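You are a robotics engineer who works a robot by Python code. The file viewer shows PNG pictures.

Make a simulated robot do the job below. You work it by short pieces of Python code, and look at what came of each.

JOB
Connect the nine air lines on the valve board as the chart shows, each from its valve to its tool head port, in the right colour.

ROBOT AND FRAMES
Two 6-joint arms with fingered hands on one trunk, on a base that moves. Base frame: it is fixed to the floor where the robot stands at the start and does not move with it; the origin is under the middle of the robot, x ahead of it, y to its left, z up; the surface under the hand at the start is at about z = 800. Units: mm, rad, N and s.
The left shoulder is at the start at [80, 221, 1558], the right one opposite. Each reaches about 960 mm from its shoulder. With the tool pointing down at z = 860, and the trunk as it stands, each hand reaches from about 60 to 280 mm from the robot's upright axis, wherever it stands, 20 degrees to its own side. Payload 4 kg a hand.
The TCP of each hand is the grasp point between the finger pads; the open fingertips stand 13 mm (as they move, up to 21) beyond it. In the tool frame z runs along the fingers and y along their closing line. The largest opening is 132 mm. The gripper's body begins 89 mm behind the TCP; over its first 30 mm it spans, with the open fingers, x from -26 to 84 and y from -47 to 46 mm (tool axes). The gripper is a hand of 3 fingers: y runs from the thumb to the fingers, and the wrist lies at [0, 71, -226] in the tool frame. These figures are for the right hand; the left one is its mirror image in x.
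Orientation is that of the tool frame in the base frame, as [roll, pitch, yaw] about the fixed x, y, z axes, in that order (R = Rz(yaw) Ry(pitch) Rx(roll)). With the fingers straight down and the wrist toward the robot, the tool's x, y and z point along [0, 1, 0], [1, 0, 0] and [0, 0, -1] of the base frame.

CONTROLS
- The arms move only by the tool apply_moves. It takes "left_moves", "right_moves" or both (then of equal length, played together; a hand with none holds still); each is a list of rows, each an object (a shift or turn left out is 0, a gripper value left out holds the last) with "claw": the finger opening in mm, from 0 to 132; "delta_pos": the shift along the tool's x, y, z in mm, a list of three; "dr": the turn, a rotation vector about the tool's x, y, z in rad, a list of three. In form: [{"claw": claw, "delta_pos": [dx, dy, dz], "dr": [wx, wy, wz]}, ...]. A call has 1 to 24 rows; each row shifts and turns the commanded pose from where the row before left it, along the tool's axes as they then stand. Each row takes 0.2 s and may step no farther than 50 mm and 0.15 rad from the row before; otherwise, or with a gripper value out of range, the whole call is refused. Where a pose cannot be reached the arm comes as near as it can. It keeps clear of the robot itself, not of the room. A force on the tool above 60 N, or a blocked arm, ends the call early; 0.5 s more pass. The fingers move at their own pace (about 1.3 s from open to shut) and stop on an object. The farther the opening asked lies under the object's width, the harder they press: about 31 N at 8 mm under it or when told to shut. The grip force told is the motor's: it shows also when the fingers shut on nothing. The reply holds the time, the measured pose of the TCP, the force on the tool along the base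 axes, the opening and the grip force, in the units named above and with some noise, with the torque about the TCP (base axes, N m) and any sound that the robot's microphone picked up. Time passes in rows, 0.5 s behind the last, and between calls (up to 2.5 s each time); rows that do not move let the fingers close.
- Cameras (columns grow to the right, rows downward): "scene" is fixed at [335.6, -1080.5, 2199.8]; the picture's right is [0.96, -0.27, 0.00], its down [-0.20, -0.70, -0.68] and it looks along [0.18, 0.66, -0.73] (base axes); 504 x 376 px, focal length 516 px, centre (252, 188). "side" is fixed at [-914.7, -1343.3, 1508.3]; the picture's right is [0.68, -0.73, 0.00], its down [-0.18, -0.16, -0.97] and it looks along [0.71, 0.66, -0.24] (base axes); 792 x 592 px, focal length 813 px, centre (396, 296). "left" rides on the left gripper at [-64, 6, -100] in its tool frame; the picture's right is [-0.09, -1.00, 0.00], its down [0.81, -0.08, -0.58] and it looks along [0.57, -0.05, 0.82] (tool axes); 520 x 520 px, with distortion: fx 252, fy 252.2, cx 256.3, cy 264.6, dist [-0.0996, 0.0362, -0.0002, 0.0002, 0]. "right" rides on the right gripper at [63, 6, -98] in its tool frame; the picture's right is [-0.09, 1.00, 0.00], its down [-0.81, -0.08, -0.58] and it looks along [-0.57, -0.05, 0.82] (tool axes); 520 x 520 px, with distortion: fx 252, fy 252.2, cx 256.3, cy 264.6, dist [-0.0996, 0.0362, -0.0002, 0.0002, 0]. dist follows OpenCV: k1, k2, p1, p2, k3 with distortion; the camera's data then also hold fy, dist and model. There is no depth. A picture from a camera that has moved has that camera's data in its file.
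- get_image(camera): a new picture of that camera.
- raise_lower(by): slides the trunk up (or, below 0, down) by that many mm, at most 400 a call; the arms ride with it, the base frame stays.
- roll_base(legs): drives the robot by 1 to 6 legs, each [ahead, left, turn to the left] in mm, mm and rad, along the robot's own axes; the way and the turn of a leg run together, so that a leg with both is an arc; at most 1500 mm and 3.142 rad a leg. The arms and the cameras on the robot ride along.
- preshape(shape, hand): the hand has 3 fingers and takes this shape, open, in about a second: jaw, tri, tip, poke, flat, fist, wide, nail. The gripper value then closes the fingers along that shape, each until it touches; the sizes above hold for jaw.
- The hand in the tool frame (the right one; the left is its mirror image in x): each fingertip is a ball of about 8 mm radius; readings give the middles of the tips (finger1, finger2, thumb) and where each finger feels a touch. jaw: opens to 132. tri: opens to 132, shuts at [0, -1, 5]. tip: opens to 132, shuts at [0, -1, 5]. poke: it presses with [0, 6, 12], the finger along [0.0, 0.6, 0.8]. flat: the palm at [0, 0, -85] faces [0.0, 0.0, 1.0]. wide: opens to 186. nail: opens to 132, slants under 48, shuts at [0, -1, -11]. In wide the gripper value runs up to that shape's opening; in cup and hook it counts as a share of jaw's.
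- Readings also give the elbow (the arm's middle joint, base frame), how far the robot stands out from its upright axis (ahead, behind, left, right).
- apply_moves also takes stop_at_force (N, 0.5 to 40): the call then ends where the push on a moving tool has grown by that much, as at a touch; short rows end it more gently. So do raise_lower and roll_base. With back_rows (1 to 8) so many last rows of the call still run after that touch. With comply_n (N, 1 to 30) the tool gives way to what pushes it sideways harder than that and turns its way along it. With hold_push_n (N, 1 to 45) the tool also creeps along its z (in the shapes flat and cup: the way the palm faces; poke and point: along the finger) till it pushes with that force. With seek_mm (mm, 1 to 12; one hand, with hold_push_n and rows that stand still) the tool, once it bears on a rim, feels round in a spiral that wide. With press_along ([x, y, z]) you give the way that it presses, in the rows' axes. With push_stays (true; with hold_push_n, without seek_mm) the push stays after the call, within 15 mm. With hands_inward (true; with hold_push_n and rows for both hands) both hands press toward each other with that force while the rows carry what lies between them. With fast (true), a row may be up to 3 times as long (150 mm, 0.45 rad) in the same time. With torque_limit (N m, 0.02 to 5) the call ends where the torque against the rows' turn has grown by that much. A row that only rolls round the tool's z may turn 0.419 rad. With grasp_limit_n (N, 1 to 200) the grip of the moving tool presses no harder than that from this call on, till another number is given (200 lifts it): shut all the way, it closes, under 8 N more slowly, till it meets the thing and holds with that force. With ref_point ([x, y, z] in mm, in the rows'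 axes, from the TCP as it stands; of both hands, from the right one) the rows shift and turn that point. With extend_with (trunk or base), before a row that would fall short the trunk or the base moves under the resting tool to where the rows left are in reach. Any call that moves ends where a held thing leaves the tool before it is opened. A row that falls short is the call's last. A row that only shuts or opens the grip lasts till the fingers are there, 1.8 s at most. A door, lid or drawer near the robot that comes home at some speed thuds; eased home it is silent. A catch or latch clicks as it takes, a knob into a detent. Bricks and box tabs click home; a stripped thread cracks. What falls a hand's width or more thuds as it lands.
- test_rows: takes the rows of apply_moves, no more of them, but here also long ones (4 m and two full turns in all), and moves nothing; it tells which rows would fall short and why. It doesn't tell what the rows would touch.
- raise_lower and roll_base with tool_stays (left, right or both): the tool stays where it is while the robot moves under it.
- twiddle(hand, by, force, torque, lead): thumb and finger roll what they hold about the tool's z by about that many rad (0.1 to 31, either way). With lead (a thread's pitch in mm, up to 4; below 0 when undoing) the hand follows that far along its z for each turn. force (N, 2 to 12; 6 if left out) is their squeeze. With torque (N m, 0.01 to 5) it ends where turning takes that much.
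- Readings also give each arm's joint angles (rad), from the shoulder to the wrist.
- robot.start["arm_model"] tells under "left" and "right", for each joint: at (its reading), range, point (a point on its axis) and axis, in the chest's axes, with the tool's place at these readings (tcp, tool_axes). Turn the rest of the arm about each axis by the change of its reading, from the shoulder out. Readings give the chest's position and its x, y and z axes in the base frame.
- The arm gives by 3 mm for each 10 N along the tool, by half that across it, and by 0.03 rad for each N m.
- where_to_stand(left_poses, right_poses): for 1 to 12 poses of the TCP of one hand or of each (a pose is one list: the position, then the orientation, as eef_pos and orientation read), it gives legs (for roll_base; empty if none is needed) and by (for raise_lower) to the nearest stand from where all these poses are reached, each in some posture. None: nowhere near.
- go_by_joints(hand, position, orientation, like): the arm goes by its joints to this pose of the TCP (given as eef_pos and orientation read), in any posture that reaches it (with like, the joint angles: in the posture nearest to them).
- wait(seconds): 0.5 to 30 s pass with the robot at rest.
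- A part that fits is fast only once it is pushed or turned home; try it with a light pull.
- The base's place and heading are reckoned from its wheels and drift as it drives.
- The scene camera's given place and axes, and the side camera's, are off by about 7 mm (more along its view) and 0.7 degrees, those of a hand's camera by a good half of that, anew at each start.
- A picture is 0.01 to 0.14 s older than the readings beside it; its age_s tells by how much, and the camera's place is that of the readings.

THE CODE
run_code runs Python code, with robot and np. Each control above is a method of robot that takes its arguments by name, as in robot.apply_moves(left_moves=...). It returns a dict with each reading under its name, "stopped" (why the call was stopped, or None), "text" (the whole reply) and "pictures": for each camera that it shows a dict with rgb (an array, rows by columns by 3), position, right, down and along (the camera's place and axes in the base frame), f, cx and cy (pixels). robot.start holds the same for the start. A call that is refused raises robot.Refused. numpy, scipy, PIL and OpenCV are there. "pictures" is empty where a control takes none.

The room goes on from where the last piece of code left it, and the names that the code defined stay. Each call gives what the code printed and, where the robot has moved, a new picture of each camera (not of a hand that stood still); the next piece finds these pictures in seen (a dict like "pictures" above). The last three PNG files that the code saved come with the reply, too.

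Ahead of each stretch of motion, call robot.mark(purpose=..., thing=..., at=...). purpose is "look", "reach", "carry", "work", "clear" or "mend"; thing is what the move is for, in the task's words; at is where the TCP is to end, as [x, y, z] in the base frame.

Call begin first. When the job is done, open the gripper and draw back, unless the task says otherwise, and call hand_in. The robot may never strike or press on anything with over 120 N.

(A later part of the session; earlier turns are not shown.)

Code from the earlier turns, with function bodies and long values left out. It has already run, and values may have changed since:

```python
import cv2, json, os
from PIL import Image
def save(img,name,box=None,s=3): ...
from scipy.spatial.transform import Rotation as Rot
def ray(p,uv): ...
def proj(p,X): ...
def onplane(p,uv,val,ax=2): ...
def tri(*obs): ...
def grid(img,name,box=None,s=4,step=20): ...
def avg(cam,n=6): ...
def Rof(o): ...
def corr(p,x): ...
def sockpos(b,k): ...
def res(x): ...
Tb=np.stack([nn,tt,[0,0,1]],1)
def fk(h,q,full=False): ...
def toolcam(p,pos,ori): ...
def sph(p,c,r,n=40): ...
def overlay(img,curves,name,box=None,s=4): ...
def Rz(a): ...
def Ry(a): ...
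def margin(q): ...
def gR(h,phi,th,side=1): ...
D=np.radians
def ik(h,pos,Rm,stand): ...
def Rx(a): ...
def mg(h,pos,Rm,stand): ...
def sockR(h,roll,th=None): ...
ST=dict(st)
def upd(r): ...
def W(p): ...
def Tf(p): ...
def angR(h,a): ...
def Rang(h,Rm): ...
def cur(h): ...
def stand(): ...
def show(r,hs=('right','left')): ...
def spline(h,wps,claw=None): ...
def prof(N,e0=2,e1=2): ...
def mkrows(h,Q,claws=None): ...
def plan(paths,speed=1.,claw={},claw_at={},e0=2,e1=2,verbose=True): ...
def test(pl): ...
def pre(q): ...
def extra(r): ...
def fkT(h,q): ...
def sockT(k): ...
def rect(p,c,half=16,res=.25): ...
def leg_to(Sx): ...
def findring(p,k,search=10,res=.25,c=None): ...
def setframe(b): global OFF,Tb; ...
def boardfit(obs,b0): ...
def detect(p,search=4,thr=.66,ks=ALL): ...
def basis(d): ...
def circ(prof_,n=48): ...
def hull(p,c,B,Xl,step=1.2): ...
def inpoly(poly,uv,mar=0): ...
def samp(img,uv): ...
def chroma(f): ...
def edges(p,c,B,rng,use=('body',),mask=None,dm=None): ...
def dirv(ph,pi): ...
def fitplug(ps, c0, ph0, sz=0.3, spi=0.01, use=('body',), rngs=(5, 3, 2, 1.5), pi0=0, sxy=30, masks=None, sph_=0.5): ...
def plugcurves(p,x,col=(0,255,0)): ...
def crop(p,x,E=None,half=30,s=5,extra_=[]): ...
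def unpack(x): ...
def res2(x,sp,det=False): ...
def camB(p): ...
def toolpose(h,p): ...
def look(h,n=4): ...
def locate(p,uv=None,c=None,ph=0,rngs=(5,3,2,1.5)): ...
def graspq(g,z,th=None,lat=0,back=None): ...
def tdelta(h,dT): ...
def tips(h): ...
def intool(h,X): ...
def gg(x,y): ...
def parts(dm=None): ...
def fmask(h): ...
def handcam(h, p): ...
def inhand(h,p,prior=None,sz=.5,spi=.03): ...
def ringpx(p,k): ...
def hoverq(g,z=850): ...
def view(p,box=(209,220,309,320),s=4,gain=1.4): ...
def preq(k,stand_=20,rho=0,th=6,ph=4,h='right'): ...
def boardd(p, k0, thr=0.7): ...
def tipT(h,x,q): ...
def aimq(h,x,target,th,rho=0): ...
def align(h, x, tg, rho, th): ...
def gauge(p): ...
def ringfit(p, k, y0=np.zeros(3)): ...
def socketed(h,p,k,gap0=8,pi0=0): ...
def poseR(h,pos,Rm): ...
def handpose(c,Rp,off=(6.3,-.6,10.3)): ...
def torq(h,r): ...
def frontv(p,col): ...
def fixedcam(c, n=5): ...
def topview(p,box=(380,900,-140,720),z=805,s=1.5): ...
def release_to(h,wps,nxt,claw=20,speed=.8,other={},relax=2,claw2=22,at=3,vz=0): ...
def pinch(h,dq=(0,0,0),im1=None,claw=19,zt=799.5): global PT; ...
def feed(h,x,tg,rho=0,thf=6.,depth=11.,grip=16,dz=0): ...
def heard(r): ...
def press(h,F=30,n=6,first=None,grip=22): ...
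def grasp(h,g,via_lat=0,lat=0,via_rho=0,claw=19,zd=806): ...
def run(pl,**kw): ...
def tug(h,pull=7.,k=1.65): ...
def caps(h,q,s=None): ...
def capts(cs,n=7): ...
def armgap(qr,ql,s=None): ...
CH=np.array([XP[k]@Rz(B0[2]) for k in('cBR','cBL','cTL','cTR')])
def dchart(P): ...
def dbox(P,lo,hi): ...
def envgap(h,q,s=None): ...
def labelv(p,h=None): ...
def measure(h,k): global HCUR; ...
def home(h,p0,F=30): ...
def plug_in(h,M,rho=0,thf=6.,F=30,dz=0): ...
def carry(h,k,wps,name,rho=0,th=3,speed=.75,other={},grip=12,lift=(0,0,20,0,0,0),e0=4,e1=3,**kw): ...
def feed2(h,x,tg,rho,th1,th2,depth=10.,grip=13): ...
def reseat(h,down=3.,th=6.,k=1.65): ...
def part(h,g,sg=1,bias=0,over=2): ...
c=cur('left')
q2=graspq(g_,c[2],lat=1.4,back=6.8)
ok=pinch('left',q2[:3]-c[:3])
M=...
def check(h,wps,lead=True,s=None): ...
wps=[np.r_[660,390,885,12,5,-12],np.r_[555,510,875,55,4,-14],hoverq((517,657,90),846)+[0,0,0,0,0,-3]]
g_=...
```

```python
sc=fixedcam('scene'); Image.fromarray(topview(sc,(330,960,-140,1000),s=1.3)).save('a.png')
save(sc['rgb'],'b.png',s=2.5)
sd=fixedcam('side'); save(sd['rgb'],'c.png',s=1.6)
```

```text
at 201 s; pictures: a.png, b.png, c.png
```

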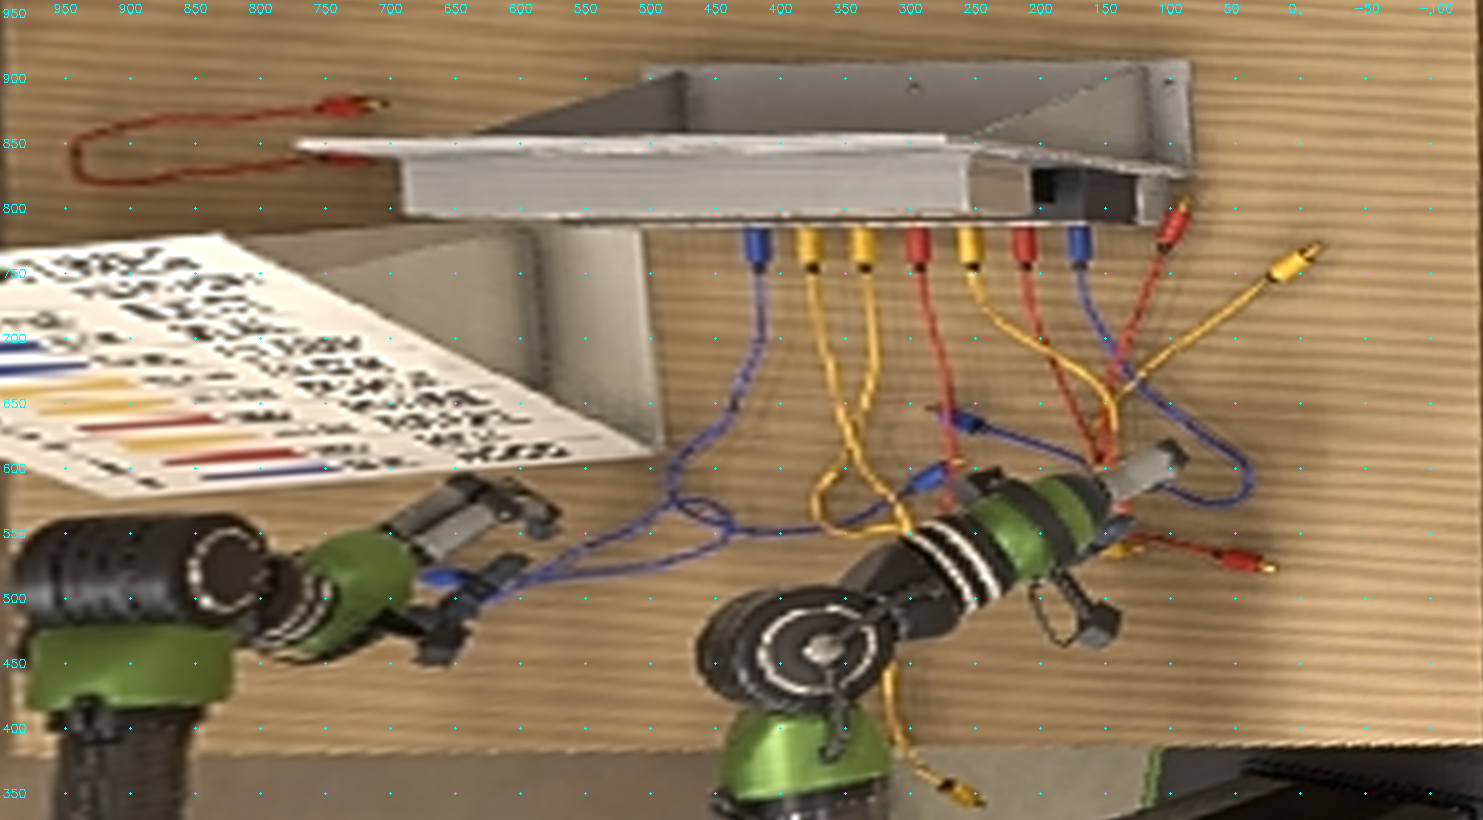

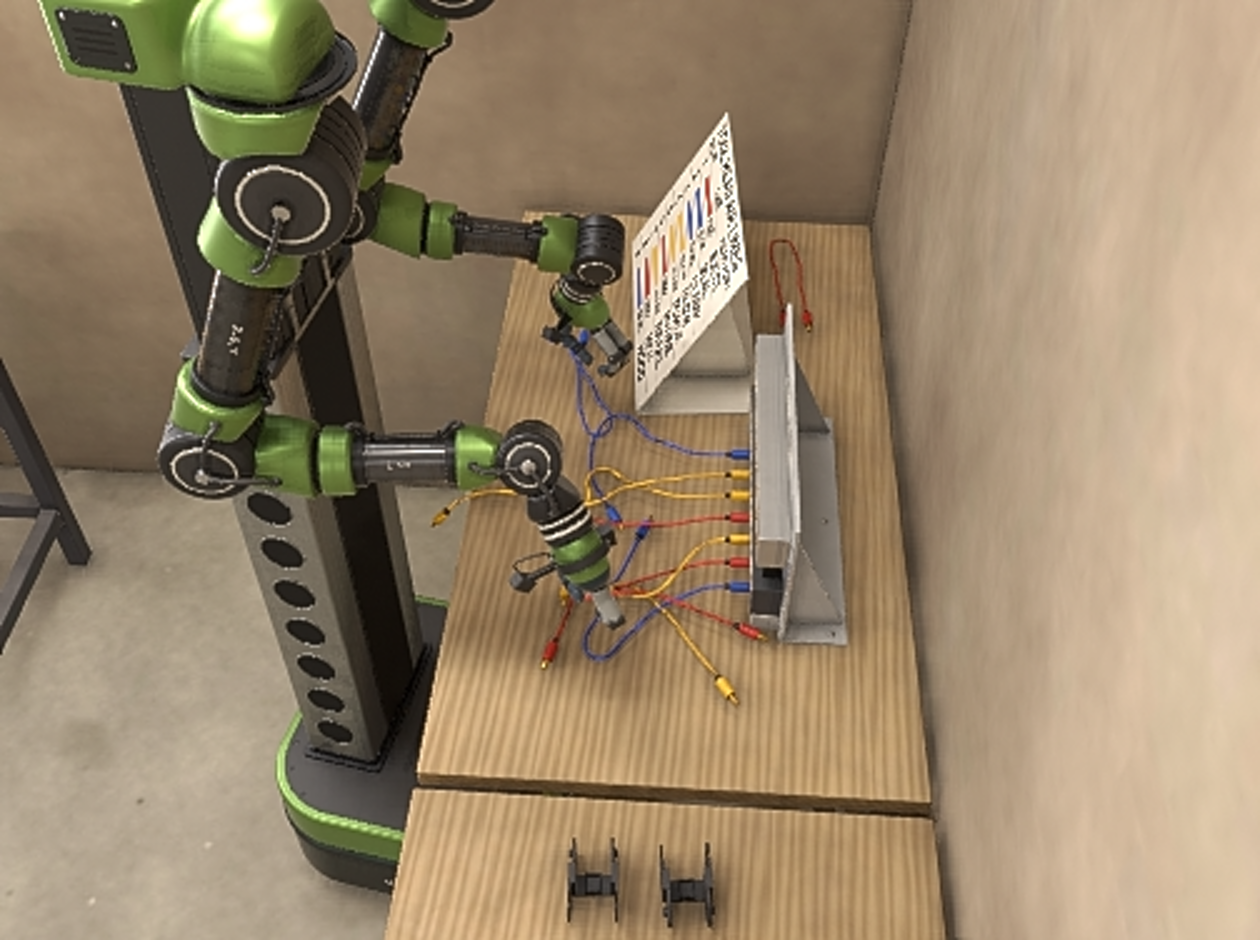

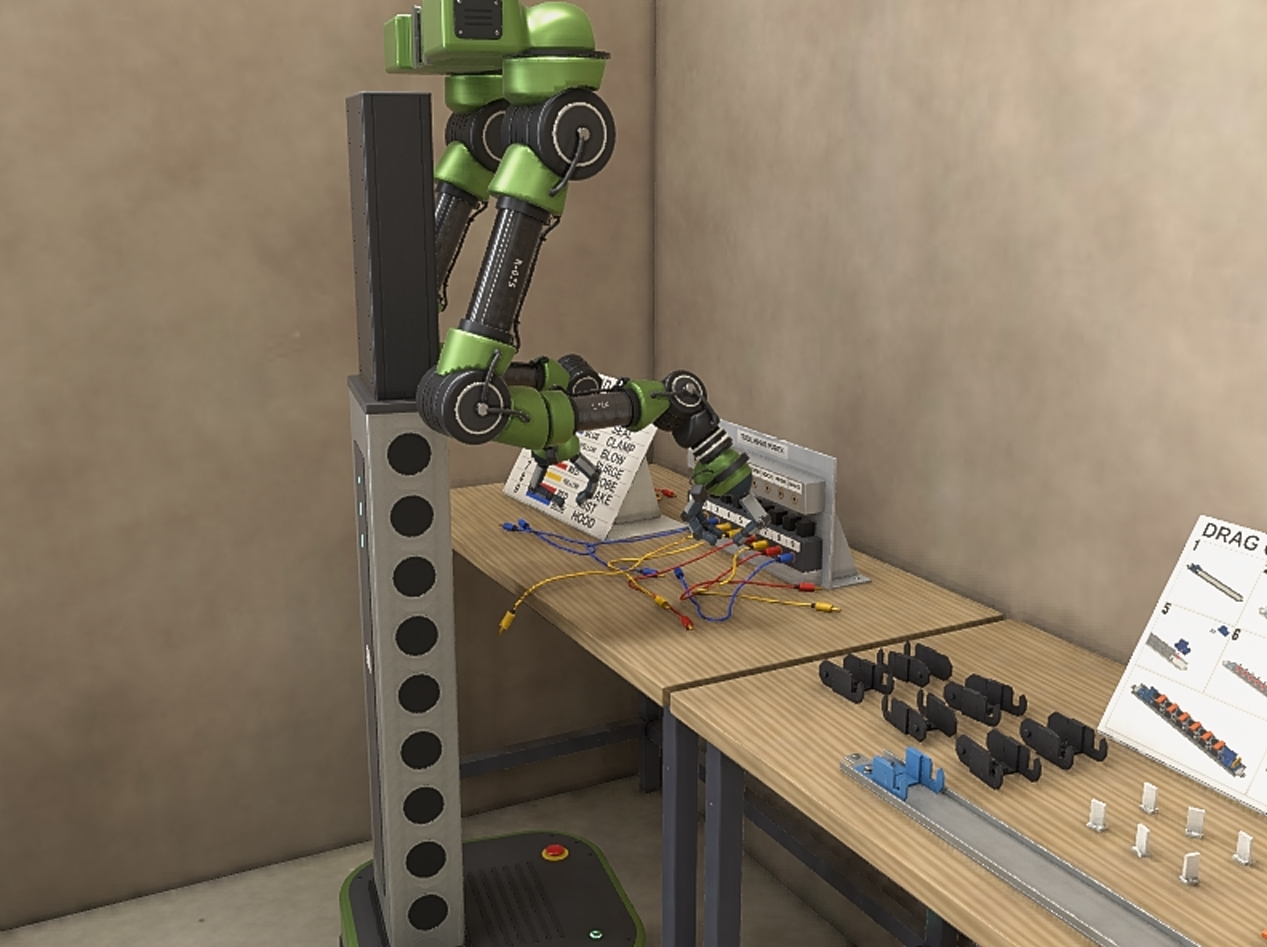

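```python
print({k:v for k,v in ST.items() if any(s in k for s in('joint','elbow','chest','stands','robot x','trunk'))})
s=stand(); print(s)
def inbase(P,s): return Rz(s[2]).T@(np.asarray(P)-[s[0],s[1],0])
for nm,a,b,r in caps('left',cur('left')): print(nm,inbase(a,s).round(),inbase(b,s).round(),r)
print(inbase(Tf(ST['left_elbow']),s) if 'left_elbow' in ST else None)
print(robot.start['text'][:3000])
```

```text
{'left_joint angles': [0.232, -0.588, 0.0, 2.019, -0.319, -1.749, -0.651], 'left_elbow': [358.3, 373.3, 1197.9], 'right_joint angles': [-0.262, -0.506, 0.0, 2.093, -0.569, -1.131, -1.902], 'right_elbow': [167.8, -21.2, 1181.0], 'trunk travel left (down, up)': [-782.0, 58.0], 'robot x, y, heading': [354.3, 173.7, -0.517], 'stands out': [400.0, 290.0, 323.0, 321.0], 'chest position': [352.0, 171.1, 1529.4], 'chest axes': [[0.8707, -0.4919, -0.0001], [0.4919, 0.8707, 0.0003], [-0.0001, -0.0003, 1.0]], "left joints allow a turn about the tool's z of": [1.745, 0.0], "right joints allow a turn about the tool's z of": [1.222, -0.698]}
(np.float64(280.47701118614424), np.float64(279.44476415384554), np.float64(-0.17503894019251448), np.float64(1529.4))
upper [  82.  220. 1528.] [ -90.  179. 1195.] 50
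elbow [ -99.  213. 1195.] [ -82.  145. 1195.] 62
fore [  10.  203. 1143.] [ 234.  257. 1111.] 45
fore0 [ -90.  179. 1195.] [  10.  203. 1143.] 50
wrist [ 230.  277. 1118.] [ 238.  236. 1104.] 50
neck [ 234.  257. 1111.] [ 195.  283. 1012.] 36
body [185. 290. 979.] [219. 273. 992.] 30
cam [200. 261. 982.] [181. 217. 975.] 17
f [236. 266. 981.] [265. 256. 937.] 22
f2 [265. 256. 937.] [247. 267. 893.] 19
th [175. 295. 963.] [167. 302. 911.] 13
th2 [167. 302. 911.] [210. 285. 882.] 10
[ -90.466  178.888 1197.9  ]
clock: 0.0
left_eef_pos: [728.0, 221.6, 1027.8]
left_orientation: [2.642, 0.0, 1.57]
left_wrist_force: [-0.2, -0.3, -0.1]
left_ft_torque: [0.04, -0.01, 0.02]
left_grip_width: 132.1
left_gripper_force: 0.1
left_shape: jaw
left_fingertips: [[-12.6, 73.8, 5.3], [12.2, 74.4, 5.1], [-0.3, -74.5, 4.4]]
left_joint angles: [0.0, 0.639, 0.0, 0.99, 0.0, -1.826, 0.0]
left_elbow: [332.8, 224.1, 1281.3]
right_eef_pos: [622.0, -86.6, 985.8]
right_orientation: [-3.139, 0.001, 1.571]
right_wrist_force: [0.5, 0.1, -0.7]
right_ft_torque: [0.01, 0.02, 0.0]
right_grip_width: 131.9
right_gripper_force: 0.1
right_shape: jaw
right_fingertips: [[11.8, 74.2, 4.8], [-11.7, 73.8, 4.4], [-0.1, -75.1, 4.0]]
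right_joint angles: [-0.218, 0.81, 0.0, 0.536, 0.155, -2.025, 0.237]
right_elbow: [371.8, -155.8, 1328.1]
trunk travel left (down, up): [-811.0, 29.0]
robot x, y, heading: [1.7, -1.5, 0.001]
stands out: [807.0, 290.0, 293.0, 306.0]
chest position: [4.2, 0.5, 1558.2]
chest axes: [[1.0, 0.0, -0.0037], [0.0, 1.0, -0.0004], [0.0037, 0.0004, 1.0]]
at 201 s; pictures: none, as the robot has not moved
```

```python
def colgap(h,q,s=None):
    s=s or stand(); cs=caps(h,q,s)
    if cs is None: return -999
    o=[]
    for nm,P,r in capts(cs):
        Pb=(P-[s[0],s[1],0])@Rz(s[2]); o.append(dbox(Pb,(-175,-70,0),(-55,70,1450)).min()-r)
    return round(min(o))
def feas(h,q,s):
    q=np.array(q,float); m=mg(h,q[:3],angR(h,q[3:]),s)
    if m<-.5: return (-1,-999,-999)
    return (round(m,2),envgap(h,q,s)[0],colgap(h,q,s))
print(colgap('left',cur('left')),CH)
# right hand, normal grasp on the red line behind the chart
res_=[]
for nm,g in (('R3a',(842,731,-90)),('R3b',(882,730,-90))):
  for n0 in(300,340,370):
    for t0 in(500,560,620,680):
      for hd in(-10,0,15,30,45):
        for z in(1500,1540,1580):
          s=(n0,t0,D(hd),z); f_=feas('right',hoverq(g,798),s)
          if f_[0]>.05 and f_[1]>0: res_.append((nm,n0,t0,hd,z,f_))
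for r_ in sorted(res_,key=lambda r:-min(r[-1][1]/100,r[-1][0]))[:25]: print(r_)
print('left')
res_=[]
for nm,g in (('R3a',(842,731,90)),('R3b',(882,730,90))):
  for n0 in(280,310,340):
    for t0 in(340,385,430,480):
      for hd in(-20,-10,0,10):
        for z in(1500,1530,1560,1585):
          s=(n0,t0,D(hd),z); f_=feas('left',[g[0],g[1]+7,798,90,0,0],s)
          if f_[0]>.05 and f_[1]>0: res_.append((nm,n0,t0,hd,z,f_))
for r_ in sorted(res_,key=lambda r:-min(r[-1][1]/100,r[-1][0]))[:25]: print(r_)
```

```text
13 [[ 610.735  496.867  804.832]
 [ 573.629  911.042  806.751]
 [ 722.52   926.783 1065.883]
 [ 758.923  508.811 1064.705]]
('R3a', 370, 560, 45, 1580, (np.float64(0.24), 32, 187))
('R3a', 370, 500, 45, 1540, (np.float64(0.28), 18, 172))
('R3a', 340, 620, 45, 1580, (np.float64(0.34), 17, 186))
('R3a', 370, 680, 30, 1580, (np.float64(0.35), 16, 183))
('R3a', 300, 680, 45, 1580, (np.float64(0.29), 15, 189))
('R3a', 300, 560, 45, 1540, (np.float64(0.14), 19, 172))
('R3a', 340, 680, 30, 1580, (np.float64(0.11), 31, 189))
('R3a', 340, 620, 30, 1540, (np.float64(0.26), 10, 172))
('R3a', 370, 620, 45, 1580, (np.float64(0.32), 10, 180))
('R3a', 300, 500, 45, 1500, (np.float64(0.15), 9, 160))
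('R3a', 370, 680, 15, 1540, (np.float64(0.24), 9, 170))
('R3a', 300, 680, 30, 1540, (np.float64(0.24), 6, 172))
('R3a', 370, 560, 30, 1540, (np.float64(0.06), 33, 172))
('R3a', 340, 680, 45, 1580, (np.float64(0.28), 3, 181))
left
('R3a', 340, 430, -20, 1585, (np.float64(0.19), 21, 192))
('R3a', 340, 340, -20, 1560, (np.float64(0.14), 19, 180))
('R3a', 340, 480, -20, 1585, (np.float64(0.29), 12, 190))
('R3a', 310, 430, -20, 1560, (np.float64(0.2), 10, 180))
('R3a', 340, 385, 0, 1530, (np.float64(0.09), 8, 168))
('R3a', 340, 430, -10, 1560, (np.float64(0.23), 8, 180))
('R3a', 340, 385, -10, 1560, (np.float64(0.07), 20, 180))
('R3a', 310, 385, -10, 1530, (np.float64(0.12), 6, 168))
('R3a', 310, 340, -20, 1530, (np.float64(0.2), 4, 168))
('R3a', 340, 385, -20, 1560, (np.float64(0.3), 4, 180))
('R3b', 340, 480, 0, 1500, (np.float64(0.16), 3, 159))
('R3a', 310, 480, -20, 1560, (np.float64(0.27), 2, 180))
('R3b', 280, 480, -20, 1500, (np.float64(0.18), 2, 159))
('R3b', 310, 480, -20, 1530, (np.float64(0.23), 2, 168))
('R3b', 310, 480, -10, 1500, (np.float64(0.18), 2, 159))
('R3b', 340, 480, -20, 1560, (np.float64(0.22), 2, 180))
('R3b', 340, 480, -10, 1530, (np.float64(0.23), 2, 168))
('R3a', 340, 480, -10, 1560, (np.float64(0.27), 1, 180))
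('R3b', 310, 430, -10, 1500, (np.float64(0.13), 1, 159))
('R3b', 340, 430, -20, 1560, (np.float64(0.08), 1, 180))
('R3b', 340, 430, -10, 1530, (np.float64(0.15), 1, 168))
('R3b', 340, 430, 0, 1500, (np.float64(0.06), 1, 159))
at 201 s; pictures: none, as the robot has not moved
```

```python
def fz(h,qs,s):
    F=[feas(h,q,s) for q in qs]; return tuple(float(min(f[i] for f in F)) for i in range(3))
gB=(517,657,90)
def insq(k,h,rho,th=6): return preq(k,stand_=-15,rho=rho,th=th,h=h)
s0=stand()
for z in(1500,1529,1560,1585): print('now',z,feas('left',hoverq(gB,798),s0[:3]+(z,)),feas('left',hoverq(gB,850),s0[:3]+(z,)))
res_=[]
for n0 in(200,230,260,285):
  for t0 in(280,330,380,430):
    for hd in(-10,0,10,20):
      for z in(1530,1560,1585):
        s=(n0,t0,D(hd),z); a=fz('left',[hoverq(gB,798),hoverq(gB,850)],s); b=fz('left',[insq('v2','left',-10),preq('v2',rho=-10,th=3,h='left')],s)
        if a[0]>.08 and a[2]>25 and b[0]>.08 and b[2]>25: res_.append((n0,t0,hd,z,a,b))
for r_ in sorted(res_,key=lambda r:np.hypot(r[0]-s0[0],r[1]-s0[1])+3*abs(r[2]+10))[:25]: print(r_)
```

```text
now 1500 (np.float64(0.14), 20, 54) (np.float64(0.01), 46, 42)
now 1529 (np.float64(0.21), 20, 65) (np.float64(0.08), 46, 48)
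now 1560 (np.float64(0.29), 20, 78) (np.float64(0.16), 46, 57)
now 1585 (np.float64(0.36), 20, 92) (np.float64(0.22), 46, 66)
(285, 280, -10, 1530, (0.09, 20.0, 45.0), (0.45, -2.0, 106.0))
(285, 280, -10, 1560, (0.16, 20.0, 53.0), (0.53, -2.0, 111.0))
(285, 280, -10, 1585, (0.23, 20.0, 63.0), (0.6, -2.0, 117.0))
(260, 280, -10, 1560, (0.13, 20.0, 72.0), (0.54, -2.0, 128.0))
(260, 280, -10, 1585, (0.19, 20.0, 81.0), (0.61, -2.0, 135.0))
(285, 280, 0, 1560, (0.09, 20.0, 66.0), (0.53, -2.0, 131.0))
(285, 280, 0, 1585, (0.16, 20.0, 75.0), (0.6, -2.0, 137.0))
(230, 280, -10, 1560, (0.09, 20.0, 95.0), (0.56, -2.0, 152.0))
(230, 280, -10, 1585, (0.16, 20.0, 104.0), (0.63, -2.0, 160.0))
(260, 280, 0, 1585, (0.14, 20.0, 94.0), (0.62, -2.0, 156.0))
(285, 330, -10, 1560, (0.11, 20.0, 26.0), (0.47, -2.0, 119.0))
(285, 330, -10, 1585, (0.17, 20.0, 35.0), (0.53, -2.0, 125.0))
(260, 330, -10, 1585, (0.14, 20.0, 53.0), (0.56, -2.0, 142.0))
(285, 280, 10, 1585, (0.11, 20.0, 97.0), (0.63, -2.0, 153.0))
(230, 330, -10, 1585, (0.11, 20.0, 77.0), (0.58, -2.0, 166.0))
(200, 280, -10, 1585, (0.14, 20.0, 128.0), (0.65, -2.0, 172.0))
(230, 280, 0, 1585, (0.11, 20.0, 118.0), (0.59, -2.0, 170.0))
(260, 280, 10, 1585, (0.1, 20.0, 116.0), (0.52, -2.0, 167.0))
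(285, 330, 0, 1585, (0.11, 20.0, 54.0), (0.55, -2.0, 142.0))
(260, 330, 0, 1585, (0.09, 20.0, 73.0), (0.58, -2.0, 160.0))
(285, 280, 20, 1585, (0.09, 20.0, 121.0), (0.42, -2.0, 163.0))
(200, 330, -10, 1585, (0.09, 20.0, 102.0), (0.57, -2.0, 173.0))
(260, 380, -10, 1585, (0.1, 20.0, 37.0), (0.51, -2.0, 152.0))
(200, 280, 0, 1585, (0.1, 20.0, 143.0), (0.42, -2.0, 176.0))
(230, 280, 10, 1585, (0.09, 20.0, 140.0), (0.33, -2.0, 172.0))
at 201 s; pictures: none, as the robot has not moved
```

```python
p=look('left'); print(cur('left').round(1))
save(p['rgb'],'a.png',s=2)
Image.fromarray(topview(p,(420,700,380,760),z=806,s=2.5)).save('b.png')
def pathinfo(h,wps,s=None,c=None,speed=.9):
    s=s or stand()
    if c is not None:
        keep=(ST[h+'_eef_pos'],ST[h+'_orientation']); ST[h+'_eef_pos']=W(c[:3]).tolist(); ST[h+'_orientation']=Rot.from_matrix(Tb@angR(h,c[3:])).as_euler('xyz').tolist()
    Q=plan({h:wps},speed=speed,verbose=False)[h][0]
    if c is not None: ST[h+'_eef_pos'],ST[h+'_orientation']=keep
    F=np.array([feas(h,q,s) for q in Q],float); print('margin',F[:,0].tolist()); print('env',F[:,1].astype(int).tolist()); print('col',F[:,2].astype(int).tolist()); return Q
s1=s0[:3]+(1560,); c=cur('left')
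pathinfo('left',[np.array([545,560,885,68,4,-3]),hoverq(gB,850)],s1,c+[0,0,31,0,0,0]);
```

```text
[555.6 511.  875.6  54.8   3.7 -14.5]
margin [0.23, 0.17, 0.11, 0.1, 0.11, 0.13, 0.15, 0.16]
env [71, 68, 61, 54, 49, 46, 46, 46]
col [14, 15, 12, 10, 19, 38, 51, 57]
at 201 s; pictures: a.png, b.png
```

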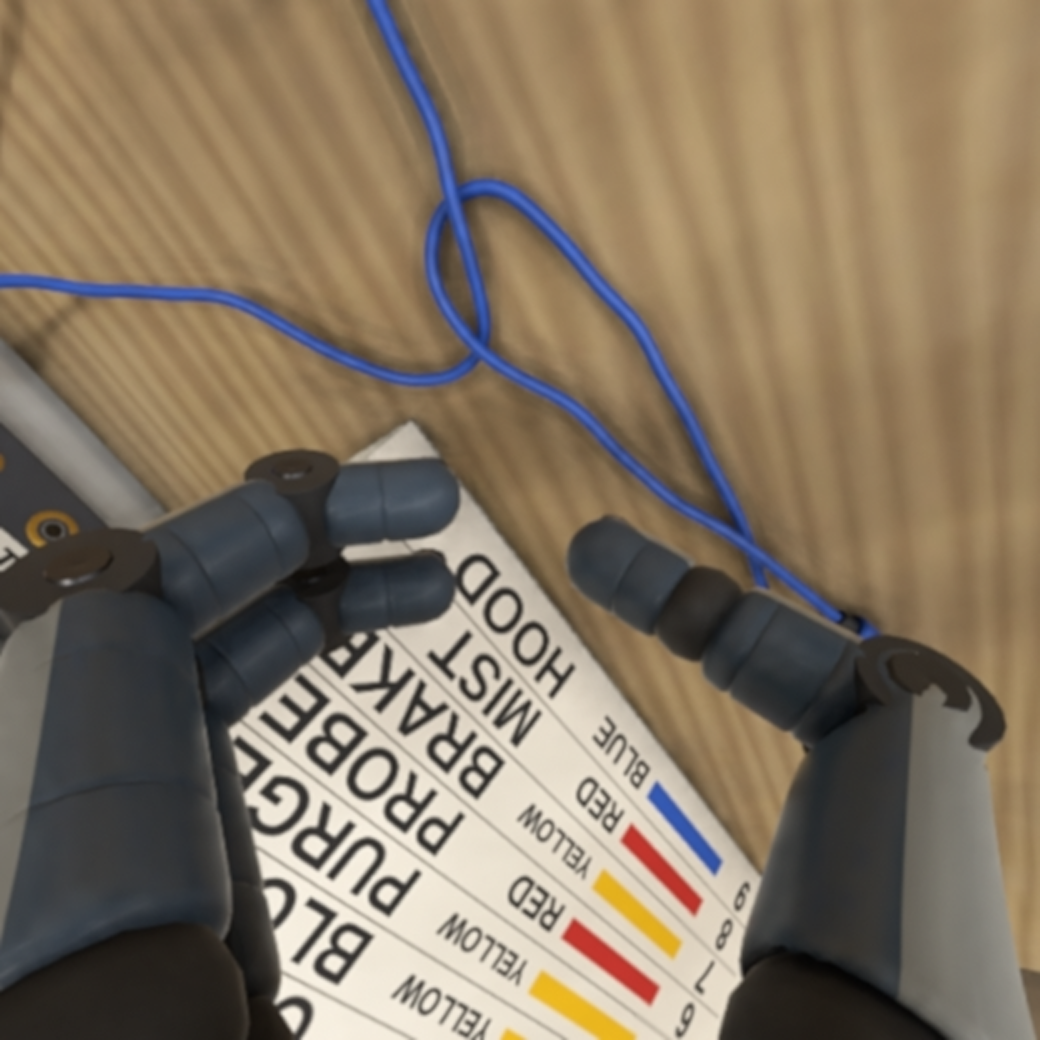

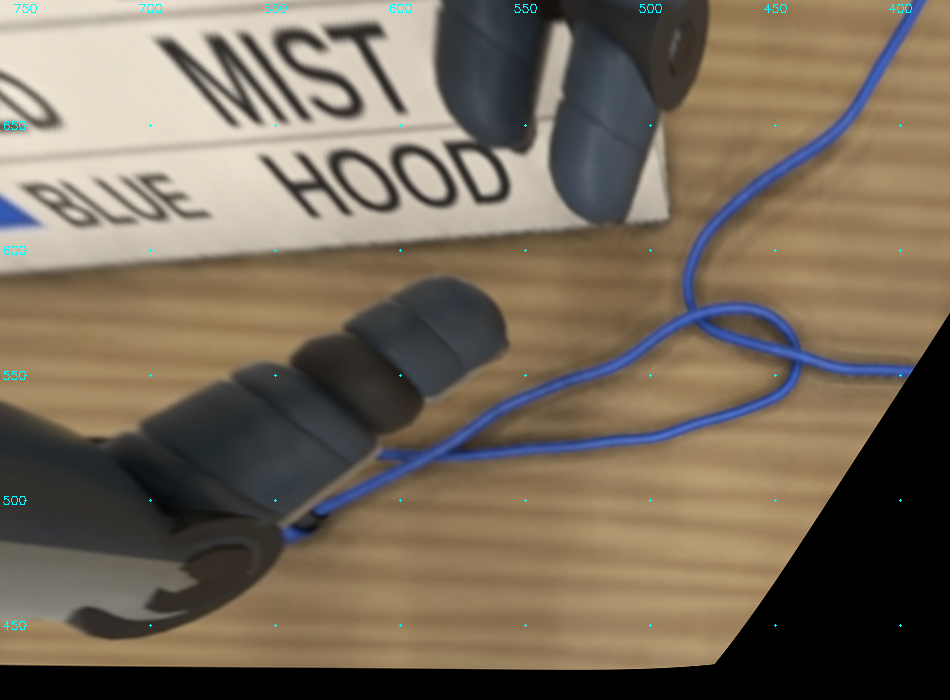

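```python
s1=s0[:3]+(1578,); c=cur('left')
wps=[np.array([540,565,862,69,4,-3]),hoverq(gB,848)]
pathinfo('left',wps,s1);
robot.mark(purpose='reach',thing='blue air line plug',at=W(wps[-1][:3]).tolist())
r=upd(robot.raise_lower(by=1578-stand()[3],tool_stays='left')); show(r); extra(r)
p=look('left'); pl=plan({'left':wps},speed=.8,e1=3)
t_=robot.test_rows(left_moves=pl['left'][1])['text']; print(t_[:400])
```

```text
margin [0.35, 0.29, 0.23, 0.21, 0.21, 0.21, 0.21, 0.21]
env [57, 55, 51, 47, 45, 44, 44, 45]
col [16, 16, 14, 16, 27, 46, 58, 64]
t 202.8 stopped: None
  right [589.7  30.4 976.8  35.1  10.1   0.1] F [-0.39   0.498 -0.1  ] w 21.8 gf 0.0 [[11.5, 17.6, -11.8], [-11.6, 18.6, -10.7], [0.1, -19.2, -12.3]] q [-0.26, -0.508, 0.0, 2.098, -0.567, -1.134, -1.906]
  left [555.2 509.2 875.5  54.6   3.8 -14.2] F [0.41 0.04 0.6 ] w 22.3 gf 0.0 [[-11.2, 19.0, -11.1], [12.0, 19.3, -10.6], [0.6, -19.9, -11.9]] q [0.225, -0.55, 0.0, 1.857, -0.316, -1.634, -0.607]
left rows 9 margins [0.34, 0.29, 0.23, 0.2, 0.2, 0.19, 0.2, 0.2, 0.2]
every row is in reach
left fingertips at the last pose, as now bent (base frame): [[711.0, 425.0, 859.0], [719.0, 447.0, 861.0], [678.0, 449.0, 861.0]]
at 203 s; pictures: scene, right, side
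```

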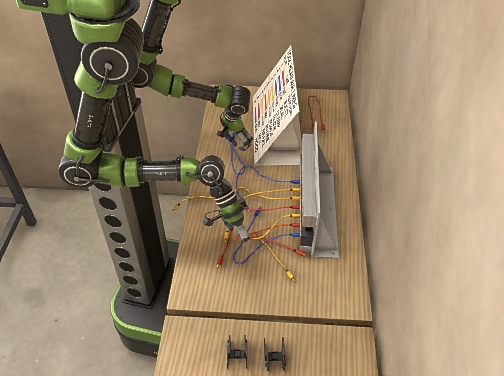

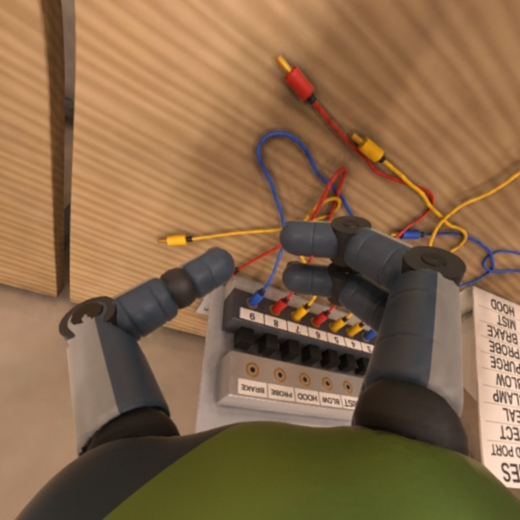

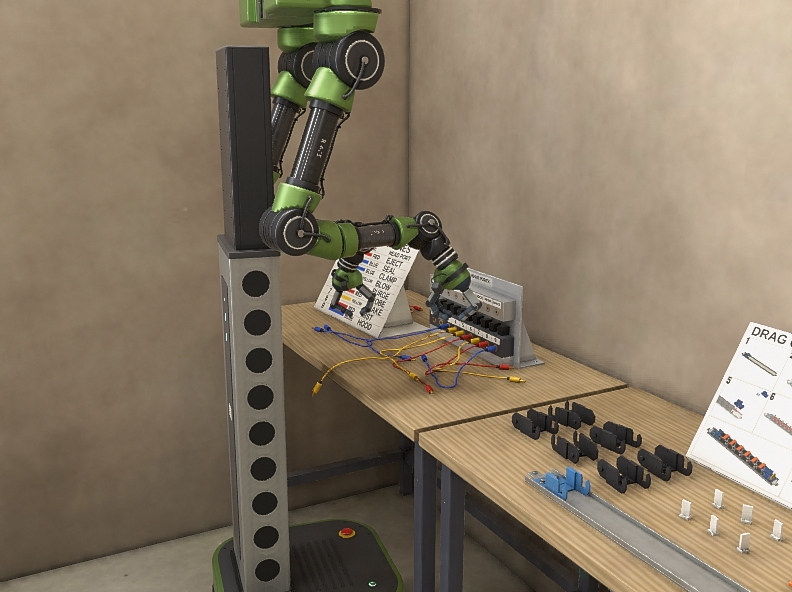

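```python
r=run(pl); show(r,['left'])
def spot(h,g0,box=None,nm='a.png'):
    p=look(h); g,x,er,ne=locate(p,c=g0,ph=g0[2],rngs=(8,6,4,3,2,1.5)); print('hand',cur(h).round(1),'plug',g.round(1),round(er,2),ne)
    Image.fromarray(np.hstack([crop(p,x,half=70,s=4,extra_=tips(h)),cv2.resize(topview(p,(g[0]-70,g[0]+70,g[1]-70,g[1]+70),z=806,s=4),(560,560))])).save(nm); return g,p
g,p=spot('left',gB)
```

```text
t 205.1 stopped: None
  left [517.1 652.1 849.3  90.1   4.4  -0. ] F [-0.188 -0.067  0.2  ] w 22.3 gf 0.0 [[-11.2, 19.0, -11.1], [12.0, 19.3, -10.6], [0.6, -19.9, -11.9]] q [0.855, -0.307, 0.0, 1.595, -0.478, -1.801, -0.641]
hand [518.2 651.8 848.9  90.1   4.3  -0.1] plug [520.2 654.4 807.   89.9] 0.48 84
Traceback (most recent call last):
  File "code97", line 5, in <module>
    g,p=spot('left',gB)
        ~~~~^^^^^^^^^^^
  File "code97", line 4, in spot
    Image.fromarray(np.hstack([crop(p,x,half=70,s=4,extra_=tips(h)),cv2.resize(topview(p,(g[0]-70,g[0]+70,g[1]-70,g[1]+70),z=806,s=4),(560,560))])).save(nm); return g,p
                                                                               ~~~~~~~^^^^^^^^^^^^^^^^^^^^^^^^^^^^^^^^^^^^^^^^^^^^^^^
  File "code57", line 13, in topview
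    for t in range(int(np.ceil(box[2]/50))*50,box[3],50):
             ~~~~~^^^^^^^^^^^^^^^^^^^^^^^^^^^^^^^^^^^^^^
TypeError: 'numpy.float64' object cannot be interpreted as an integer
at 205 s; pictures: scene, left, side
```

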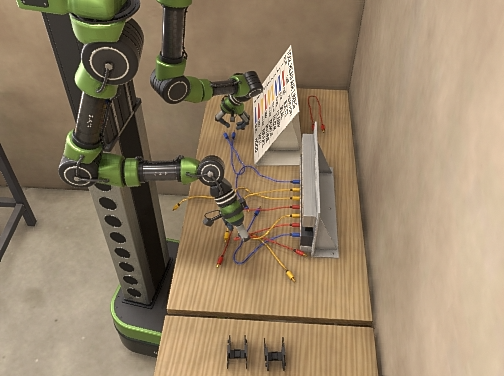

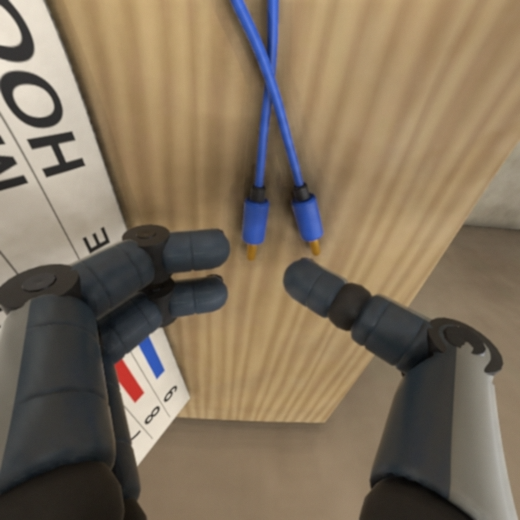

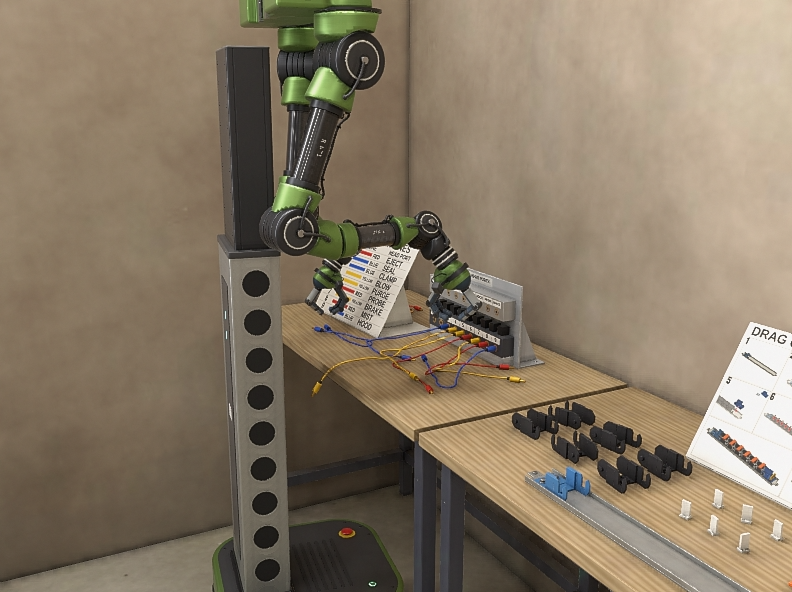

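```python
def spot(h,g0,nm='a.png'):
    p=look(h); g,x,er,ne=locate(p,c=g0,ph=g0[2],rngs=(8,6,4,3,2,1.5)); print('hand',cur(h).round(1),'plug',g.round(1),round(er,2),ne); a,b=int(g[0]),int(g[1])
    Image.fromarray(np.hstack([crop(p,x,half=70,s=4,extra_=tips(h)),cv2.resize(topview(p,(a-70,a+70,b-70,b+70),z=806,s=4),(560,560))])).save(nm); return g,p
g,p=spot('left',gB)
g2=locate(p,uv=(307,217),ph=110)[0]; print(g2.round(1))
```

```text
hand [518.2 651.8 848.9  90.1   4.3  -0.1] plug [520.2 654.4 807.   89.8] 0.46 84
[489.4 649.5 807.  115.2]
at 205 s; pictures: a.png
```

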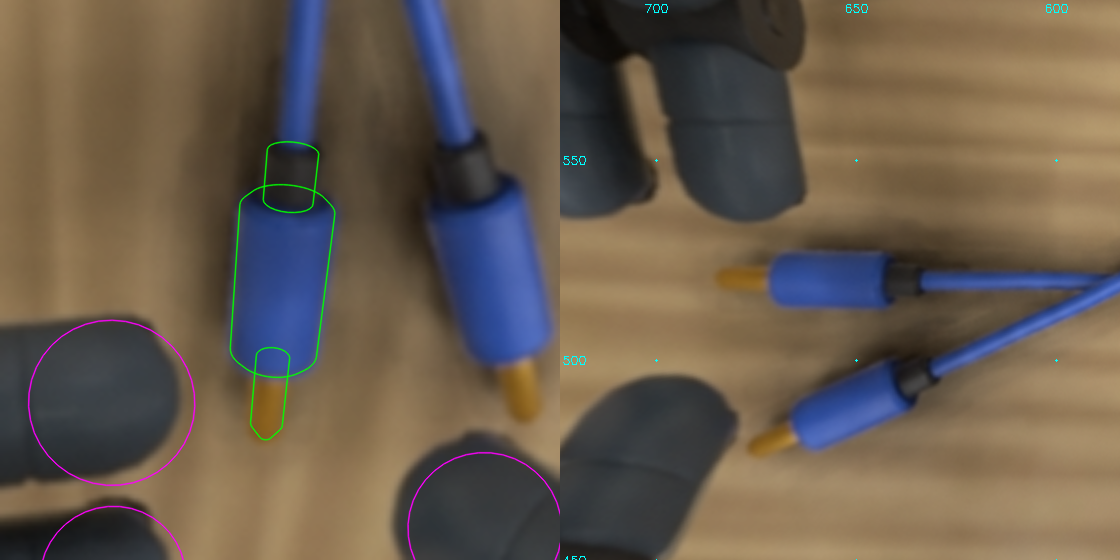

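```python
robot.mark(purpose='reach',thing='blue air line plug',at=W(graspq(g,798)[:3]).tolist())
ok=grasp('left',g,via_lat=-4,lat=1.0); print(ok)
```

```text
down [519.9 647.8 805.3  90.1   3.8  -0.1] plug [519.2 655.3 807.   90.3] 0.45 98 fix [-1.7  0.2  0. ] F [ 0.1 -0.4  0.6] None
stand z 798.8 F [1.5, -1.0, 7.0] [None, None, [-4.9, -17.6, -1.5]]
shut [519.3 647.7 797.6  90.    3.8  -0.1] w 9.6 gf 8.7 F [-0.4, 0.0, -0.3] [[-11.7, 11.3, -11.0], [12.5, 11.9, -11.4], [0.0, -13.0, -13.6]] [[-12.2, 5.1, -10.3], [10.7, 5.9, -9.8], [-0.2, -6.6, -10.7]] None
True
at 210 s; pictures: scene, left, side, a.png
```

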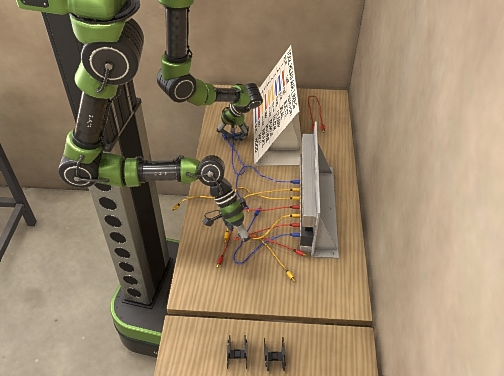

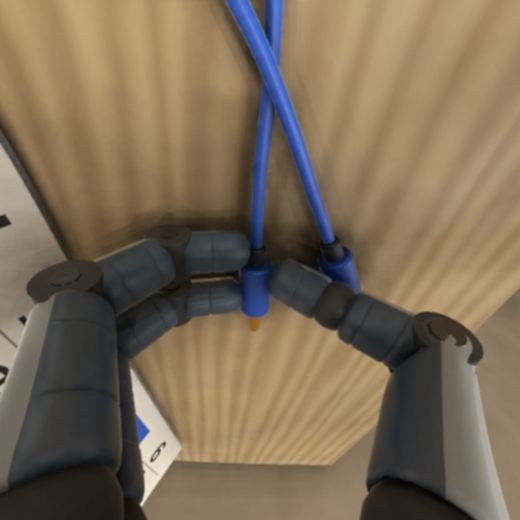

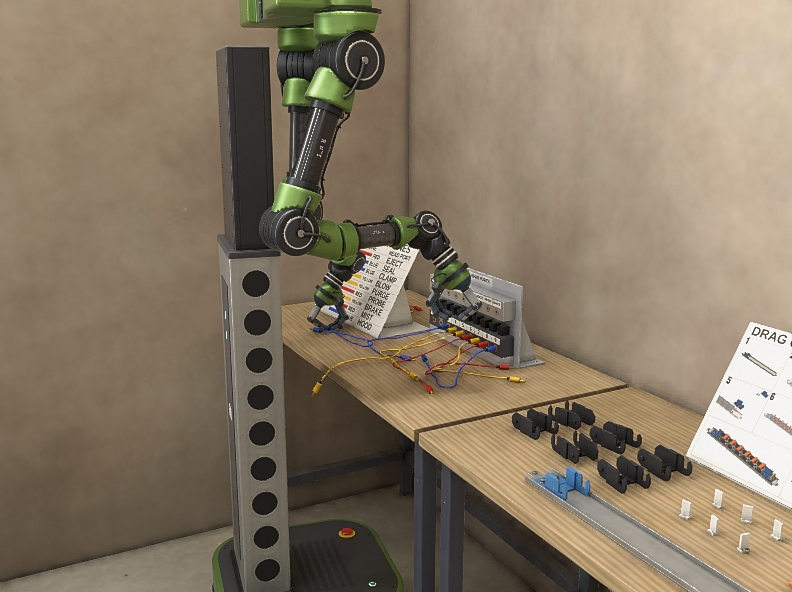

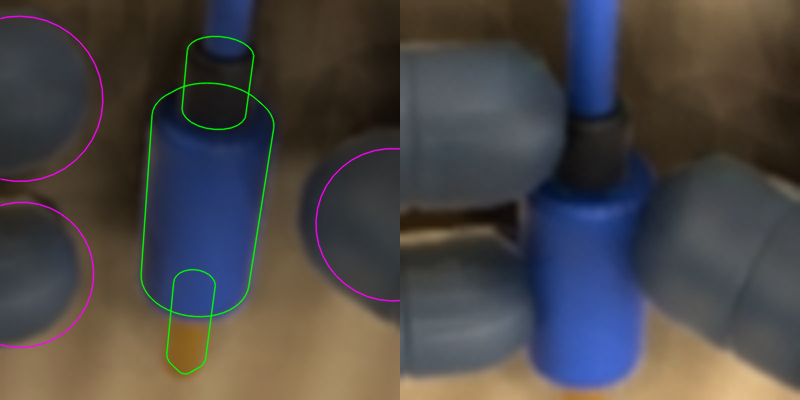

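```python
c=cur('left')
wps=[np.array(w,float) for w in([522,600,858,82,4,2],[555,480,878,50,4,3],[640,418,868,12,3,-4])]
q=preq('v2',rho=-10,th=3,h='left')
Q=pathinfo('left',[c+[0,0,20,0,0,0]]+wps+[q],speed=.75); print(min(armgap(cur('right'),q_) for q_ in Q))
```

```text
margin [0.3, 0.24, 0.16, 0.1, 0.07, 0.04, 0.01, -0.0, -0.0, 0.01, 0.04, 0.08, 0.13, 0.19, 0.27, 0.36, 0.47, 0.54, 0.58]
env [24, 34, 45, 51, 53, 55, 56, 61, 62, 65, 68, 68, 61, 53, 36, 14, 19, 25, 26]
col [81, 68, 45, 26, 24, 35, 50, 64, 74, 81, 85, 88, 89, 89, 89, 91, 100, 111, 118]
(198, 'wrist', 'wrist')
at 210 s; pictures: none, as the robot has not moved
```

```python
for wps in ([[526,600,850,82,4,0],[565,490,866,52,5,-6],[645,410,866,14,4,-8]],[[528,600,848,80,5,-1],[572,490,862,50,6,-6],[645,410,864,14,4,-7]]):
    wps=[np.array(w,float) for w in wps]
    Q=pathinfo('left',[c+[0,0,20,0,0,0]]+wps+[q],speed=.75)
```

```text
margin [0.31, 0.25, 0.19, 0.16, 0.16, 0.17, 0.18, 0.19, 0.2, 0.2, 0.21, 0.22, 0.24, 0.28, 0.32, 0.39, 0.48, 0.54, 0.58]
env [24, 34, 42, 45, 47, 48, 48, 47, 47, 51, 60, 59, 57, 49, 32, 14, 20, 24, 26]
col [81, 67, 42, 24, 19, 25, 37, 50, 61, 71, 78, 83, 86, 87, 87, 90, 99, 111, 118]
margin [0.31, 0.25, 0.22, 0.21, 0.21, 0.21, 0.21, 0.21, 0.22, 0.22, 0.22, 0.23, 0.24, 0.27, 0.32, 0.39, 0.48, 0.54, 0.58]
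env [24, 33, 41, 43, 44, 44, 43, 40, 40, 46, 55, 55, 55, 47, 31, 14, 21, 25, 26]
col [81, 67, 40, 22, 18, 25, 37, 51, 62, 71, 78, 83, 86, 88, 89, 91, 100, 111, 118]
at 210 s; pictures: none, as the robot has not moved
```

```python
wps=[np.array(w,float) for w in([528,600,850,82,4,0],[568,488,866,52,5,-5],[645,404,866,14,4,-7])]
M=carry('left','v2',wps,'blue air line to valve 2',rho=-10,speed=.8)
```

```text
left rows 19 margins [0.32, 0.28, 0.23, 0.18, 0.16, 0.15, 0.16, 0.17, 0.17, 0.18, 0.18, 0.2, 0.22, 0.26, 0.32, 0.41, 0.49, 0.55, 0.58]
w 9.3 gf 12.1 F [0.4, 0.1, 0.4] None
pose [726.9 409.4 840.   -4.3   2.7  -9.9] plug in hand [ 7.1 -1.2  8.8] [3.6 1.7] 0.29 71 board [-0.5  1.   0.7] {'v1': 0.92, 'v2': 0.92} tip-socket [-20.3  -3.8   0.3]
at 214 s; pictures: scene, left, side, a.png
```

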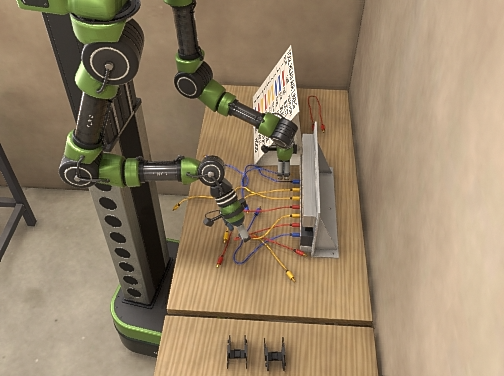

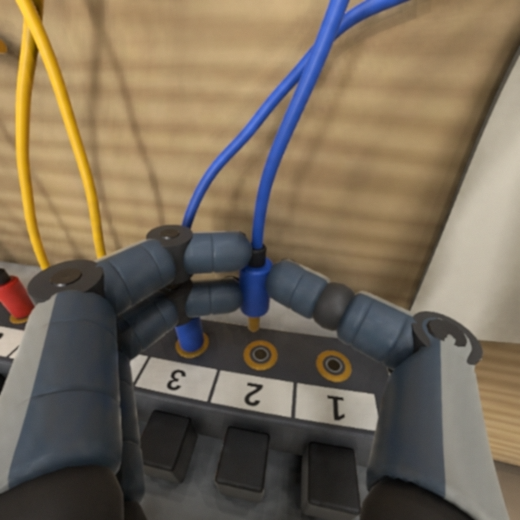

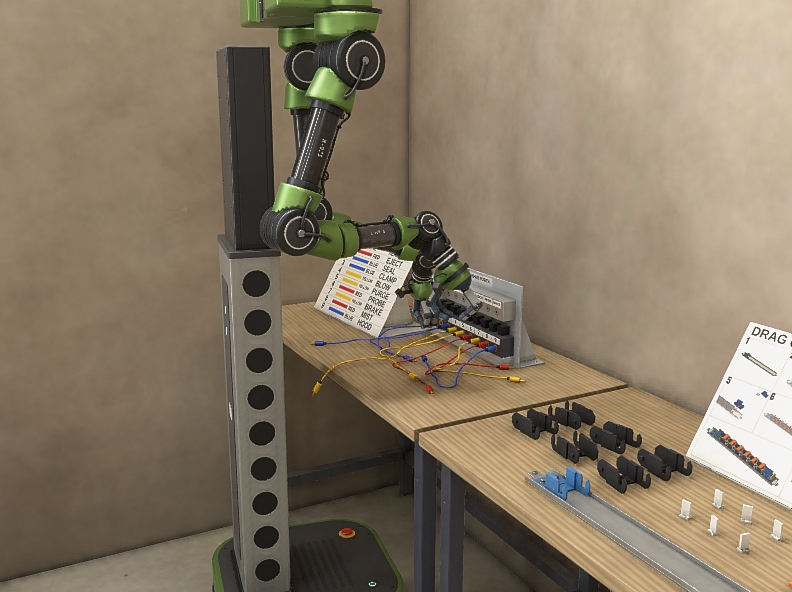

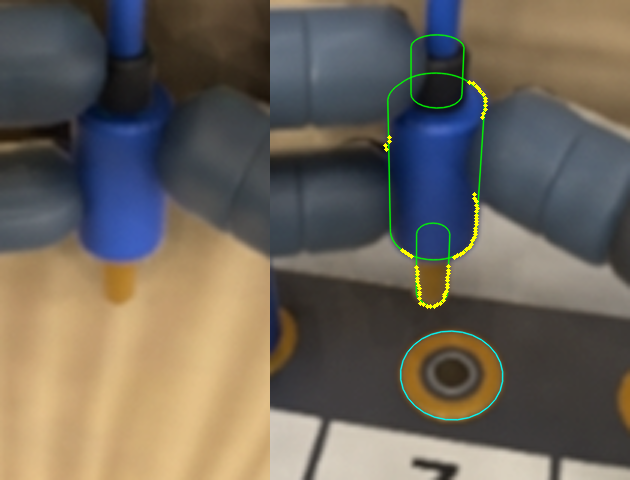

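```python
r=plug_in('left',M,rho=-10)
```

```text
fed [753.5 414.  842.   -3.6   6.4  -9.8] aim [758.7 413.2 841.7  -3.6   6.6  -9.6] F [-4.3 -0.4 -1.6] [ 0.03 -0.01 -0.02] w 8.6 gf 16.3 [[-11.0, 3.3, -9.7], [10.8, 5.9, -10.0], [0.2, -6.4, -13.1]] None
depth 6.7 label 338.9 []
pressed [764.9 413.2 838.9  -3.7   5.9  -9.6] F [-29.5  -5.6   1.2] [ 0.08 -0.2  -0.04] w 8.3 gf 21.7 [[-9.3, 4.5, -6.4], [11.3, 6.9, -10.1], [-0.6, -5.0, -11.6]] None ['heard: snap'] label 328.8
tug 22.1 [763.9 413.  840.2  -3.4   6.9  -9.9] moved -0.9 F [ 8.5  0.  -1.5] w 8.2 gf 21.7 None [] label 328.1
at 220 s; pictures: scene, left, side, a.png
```

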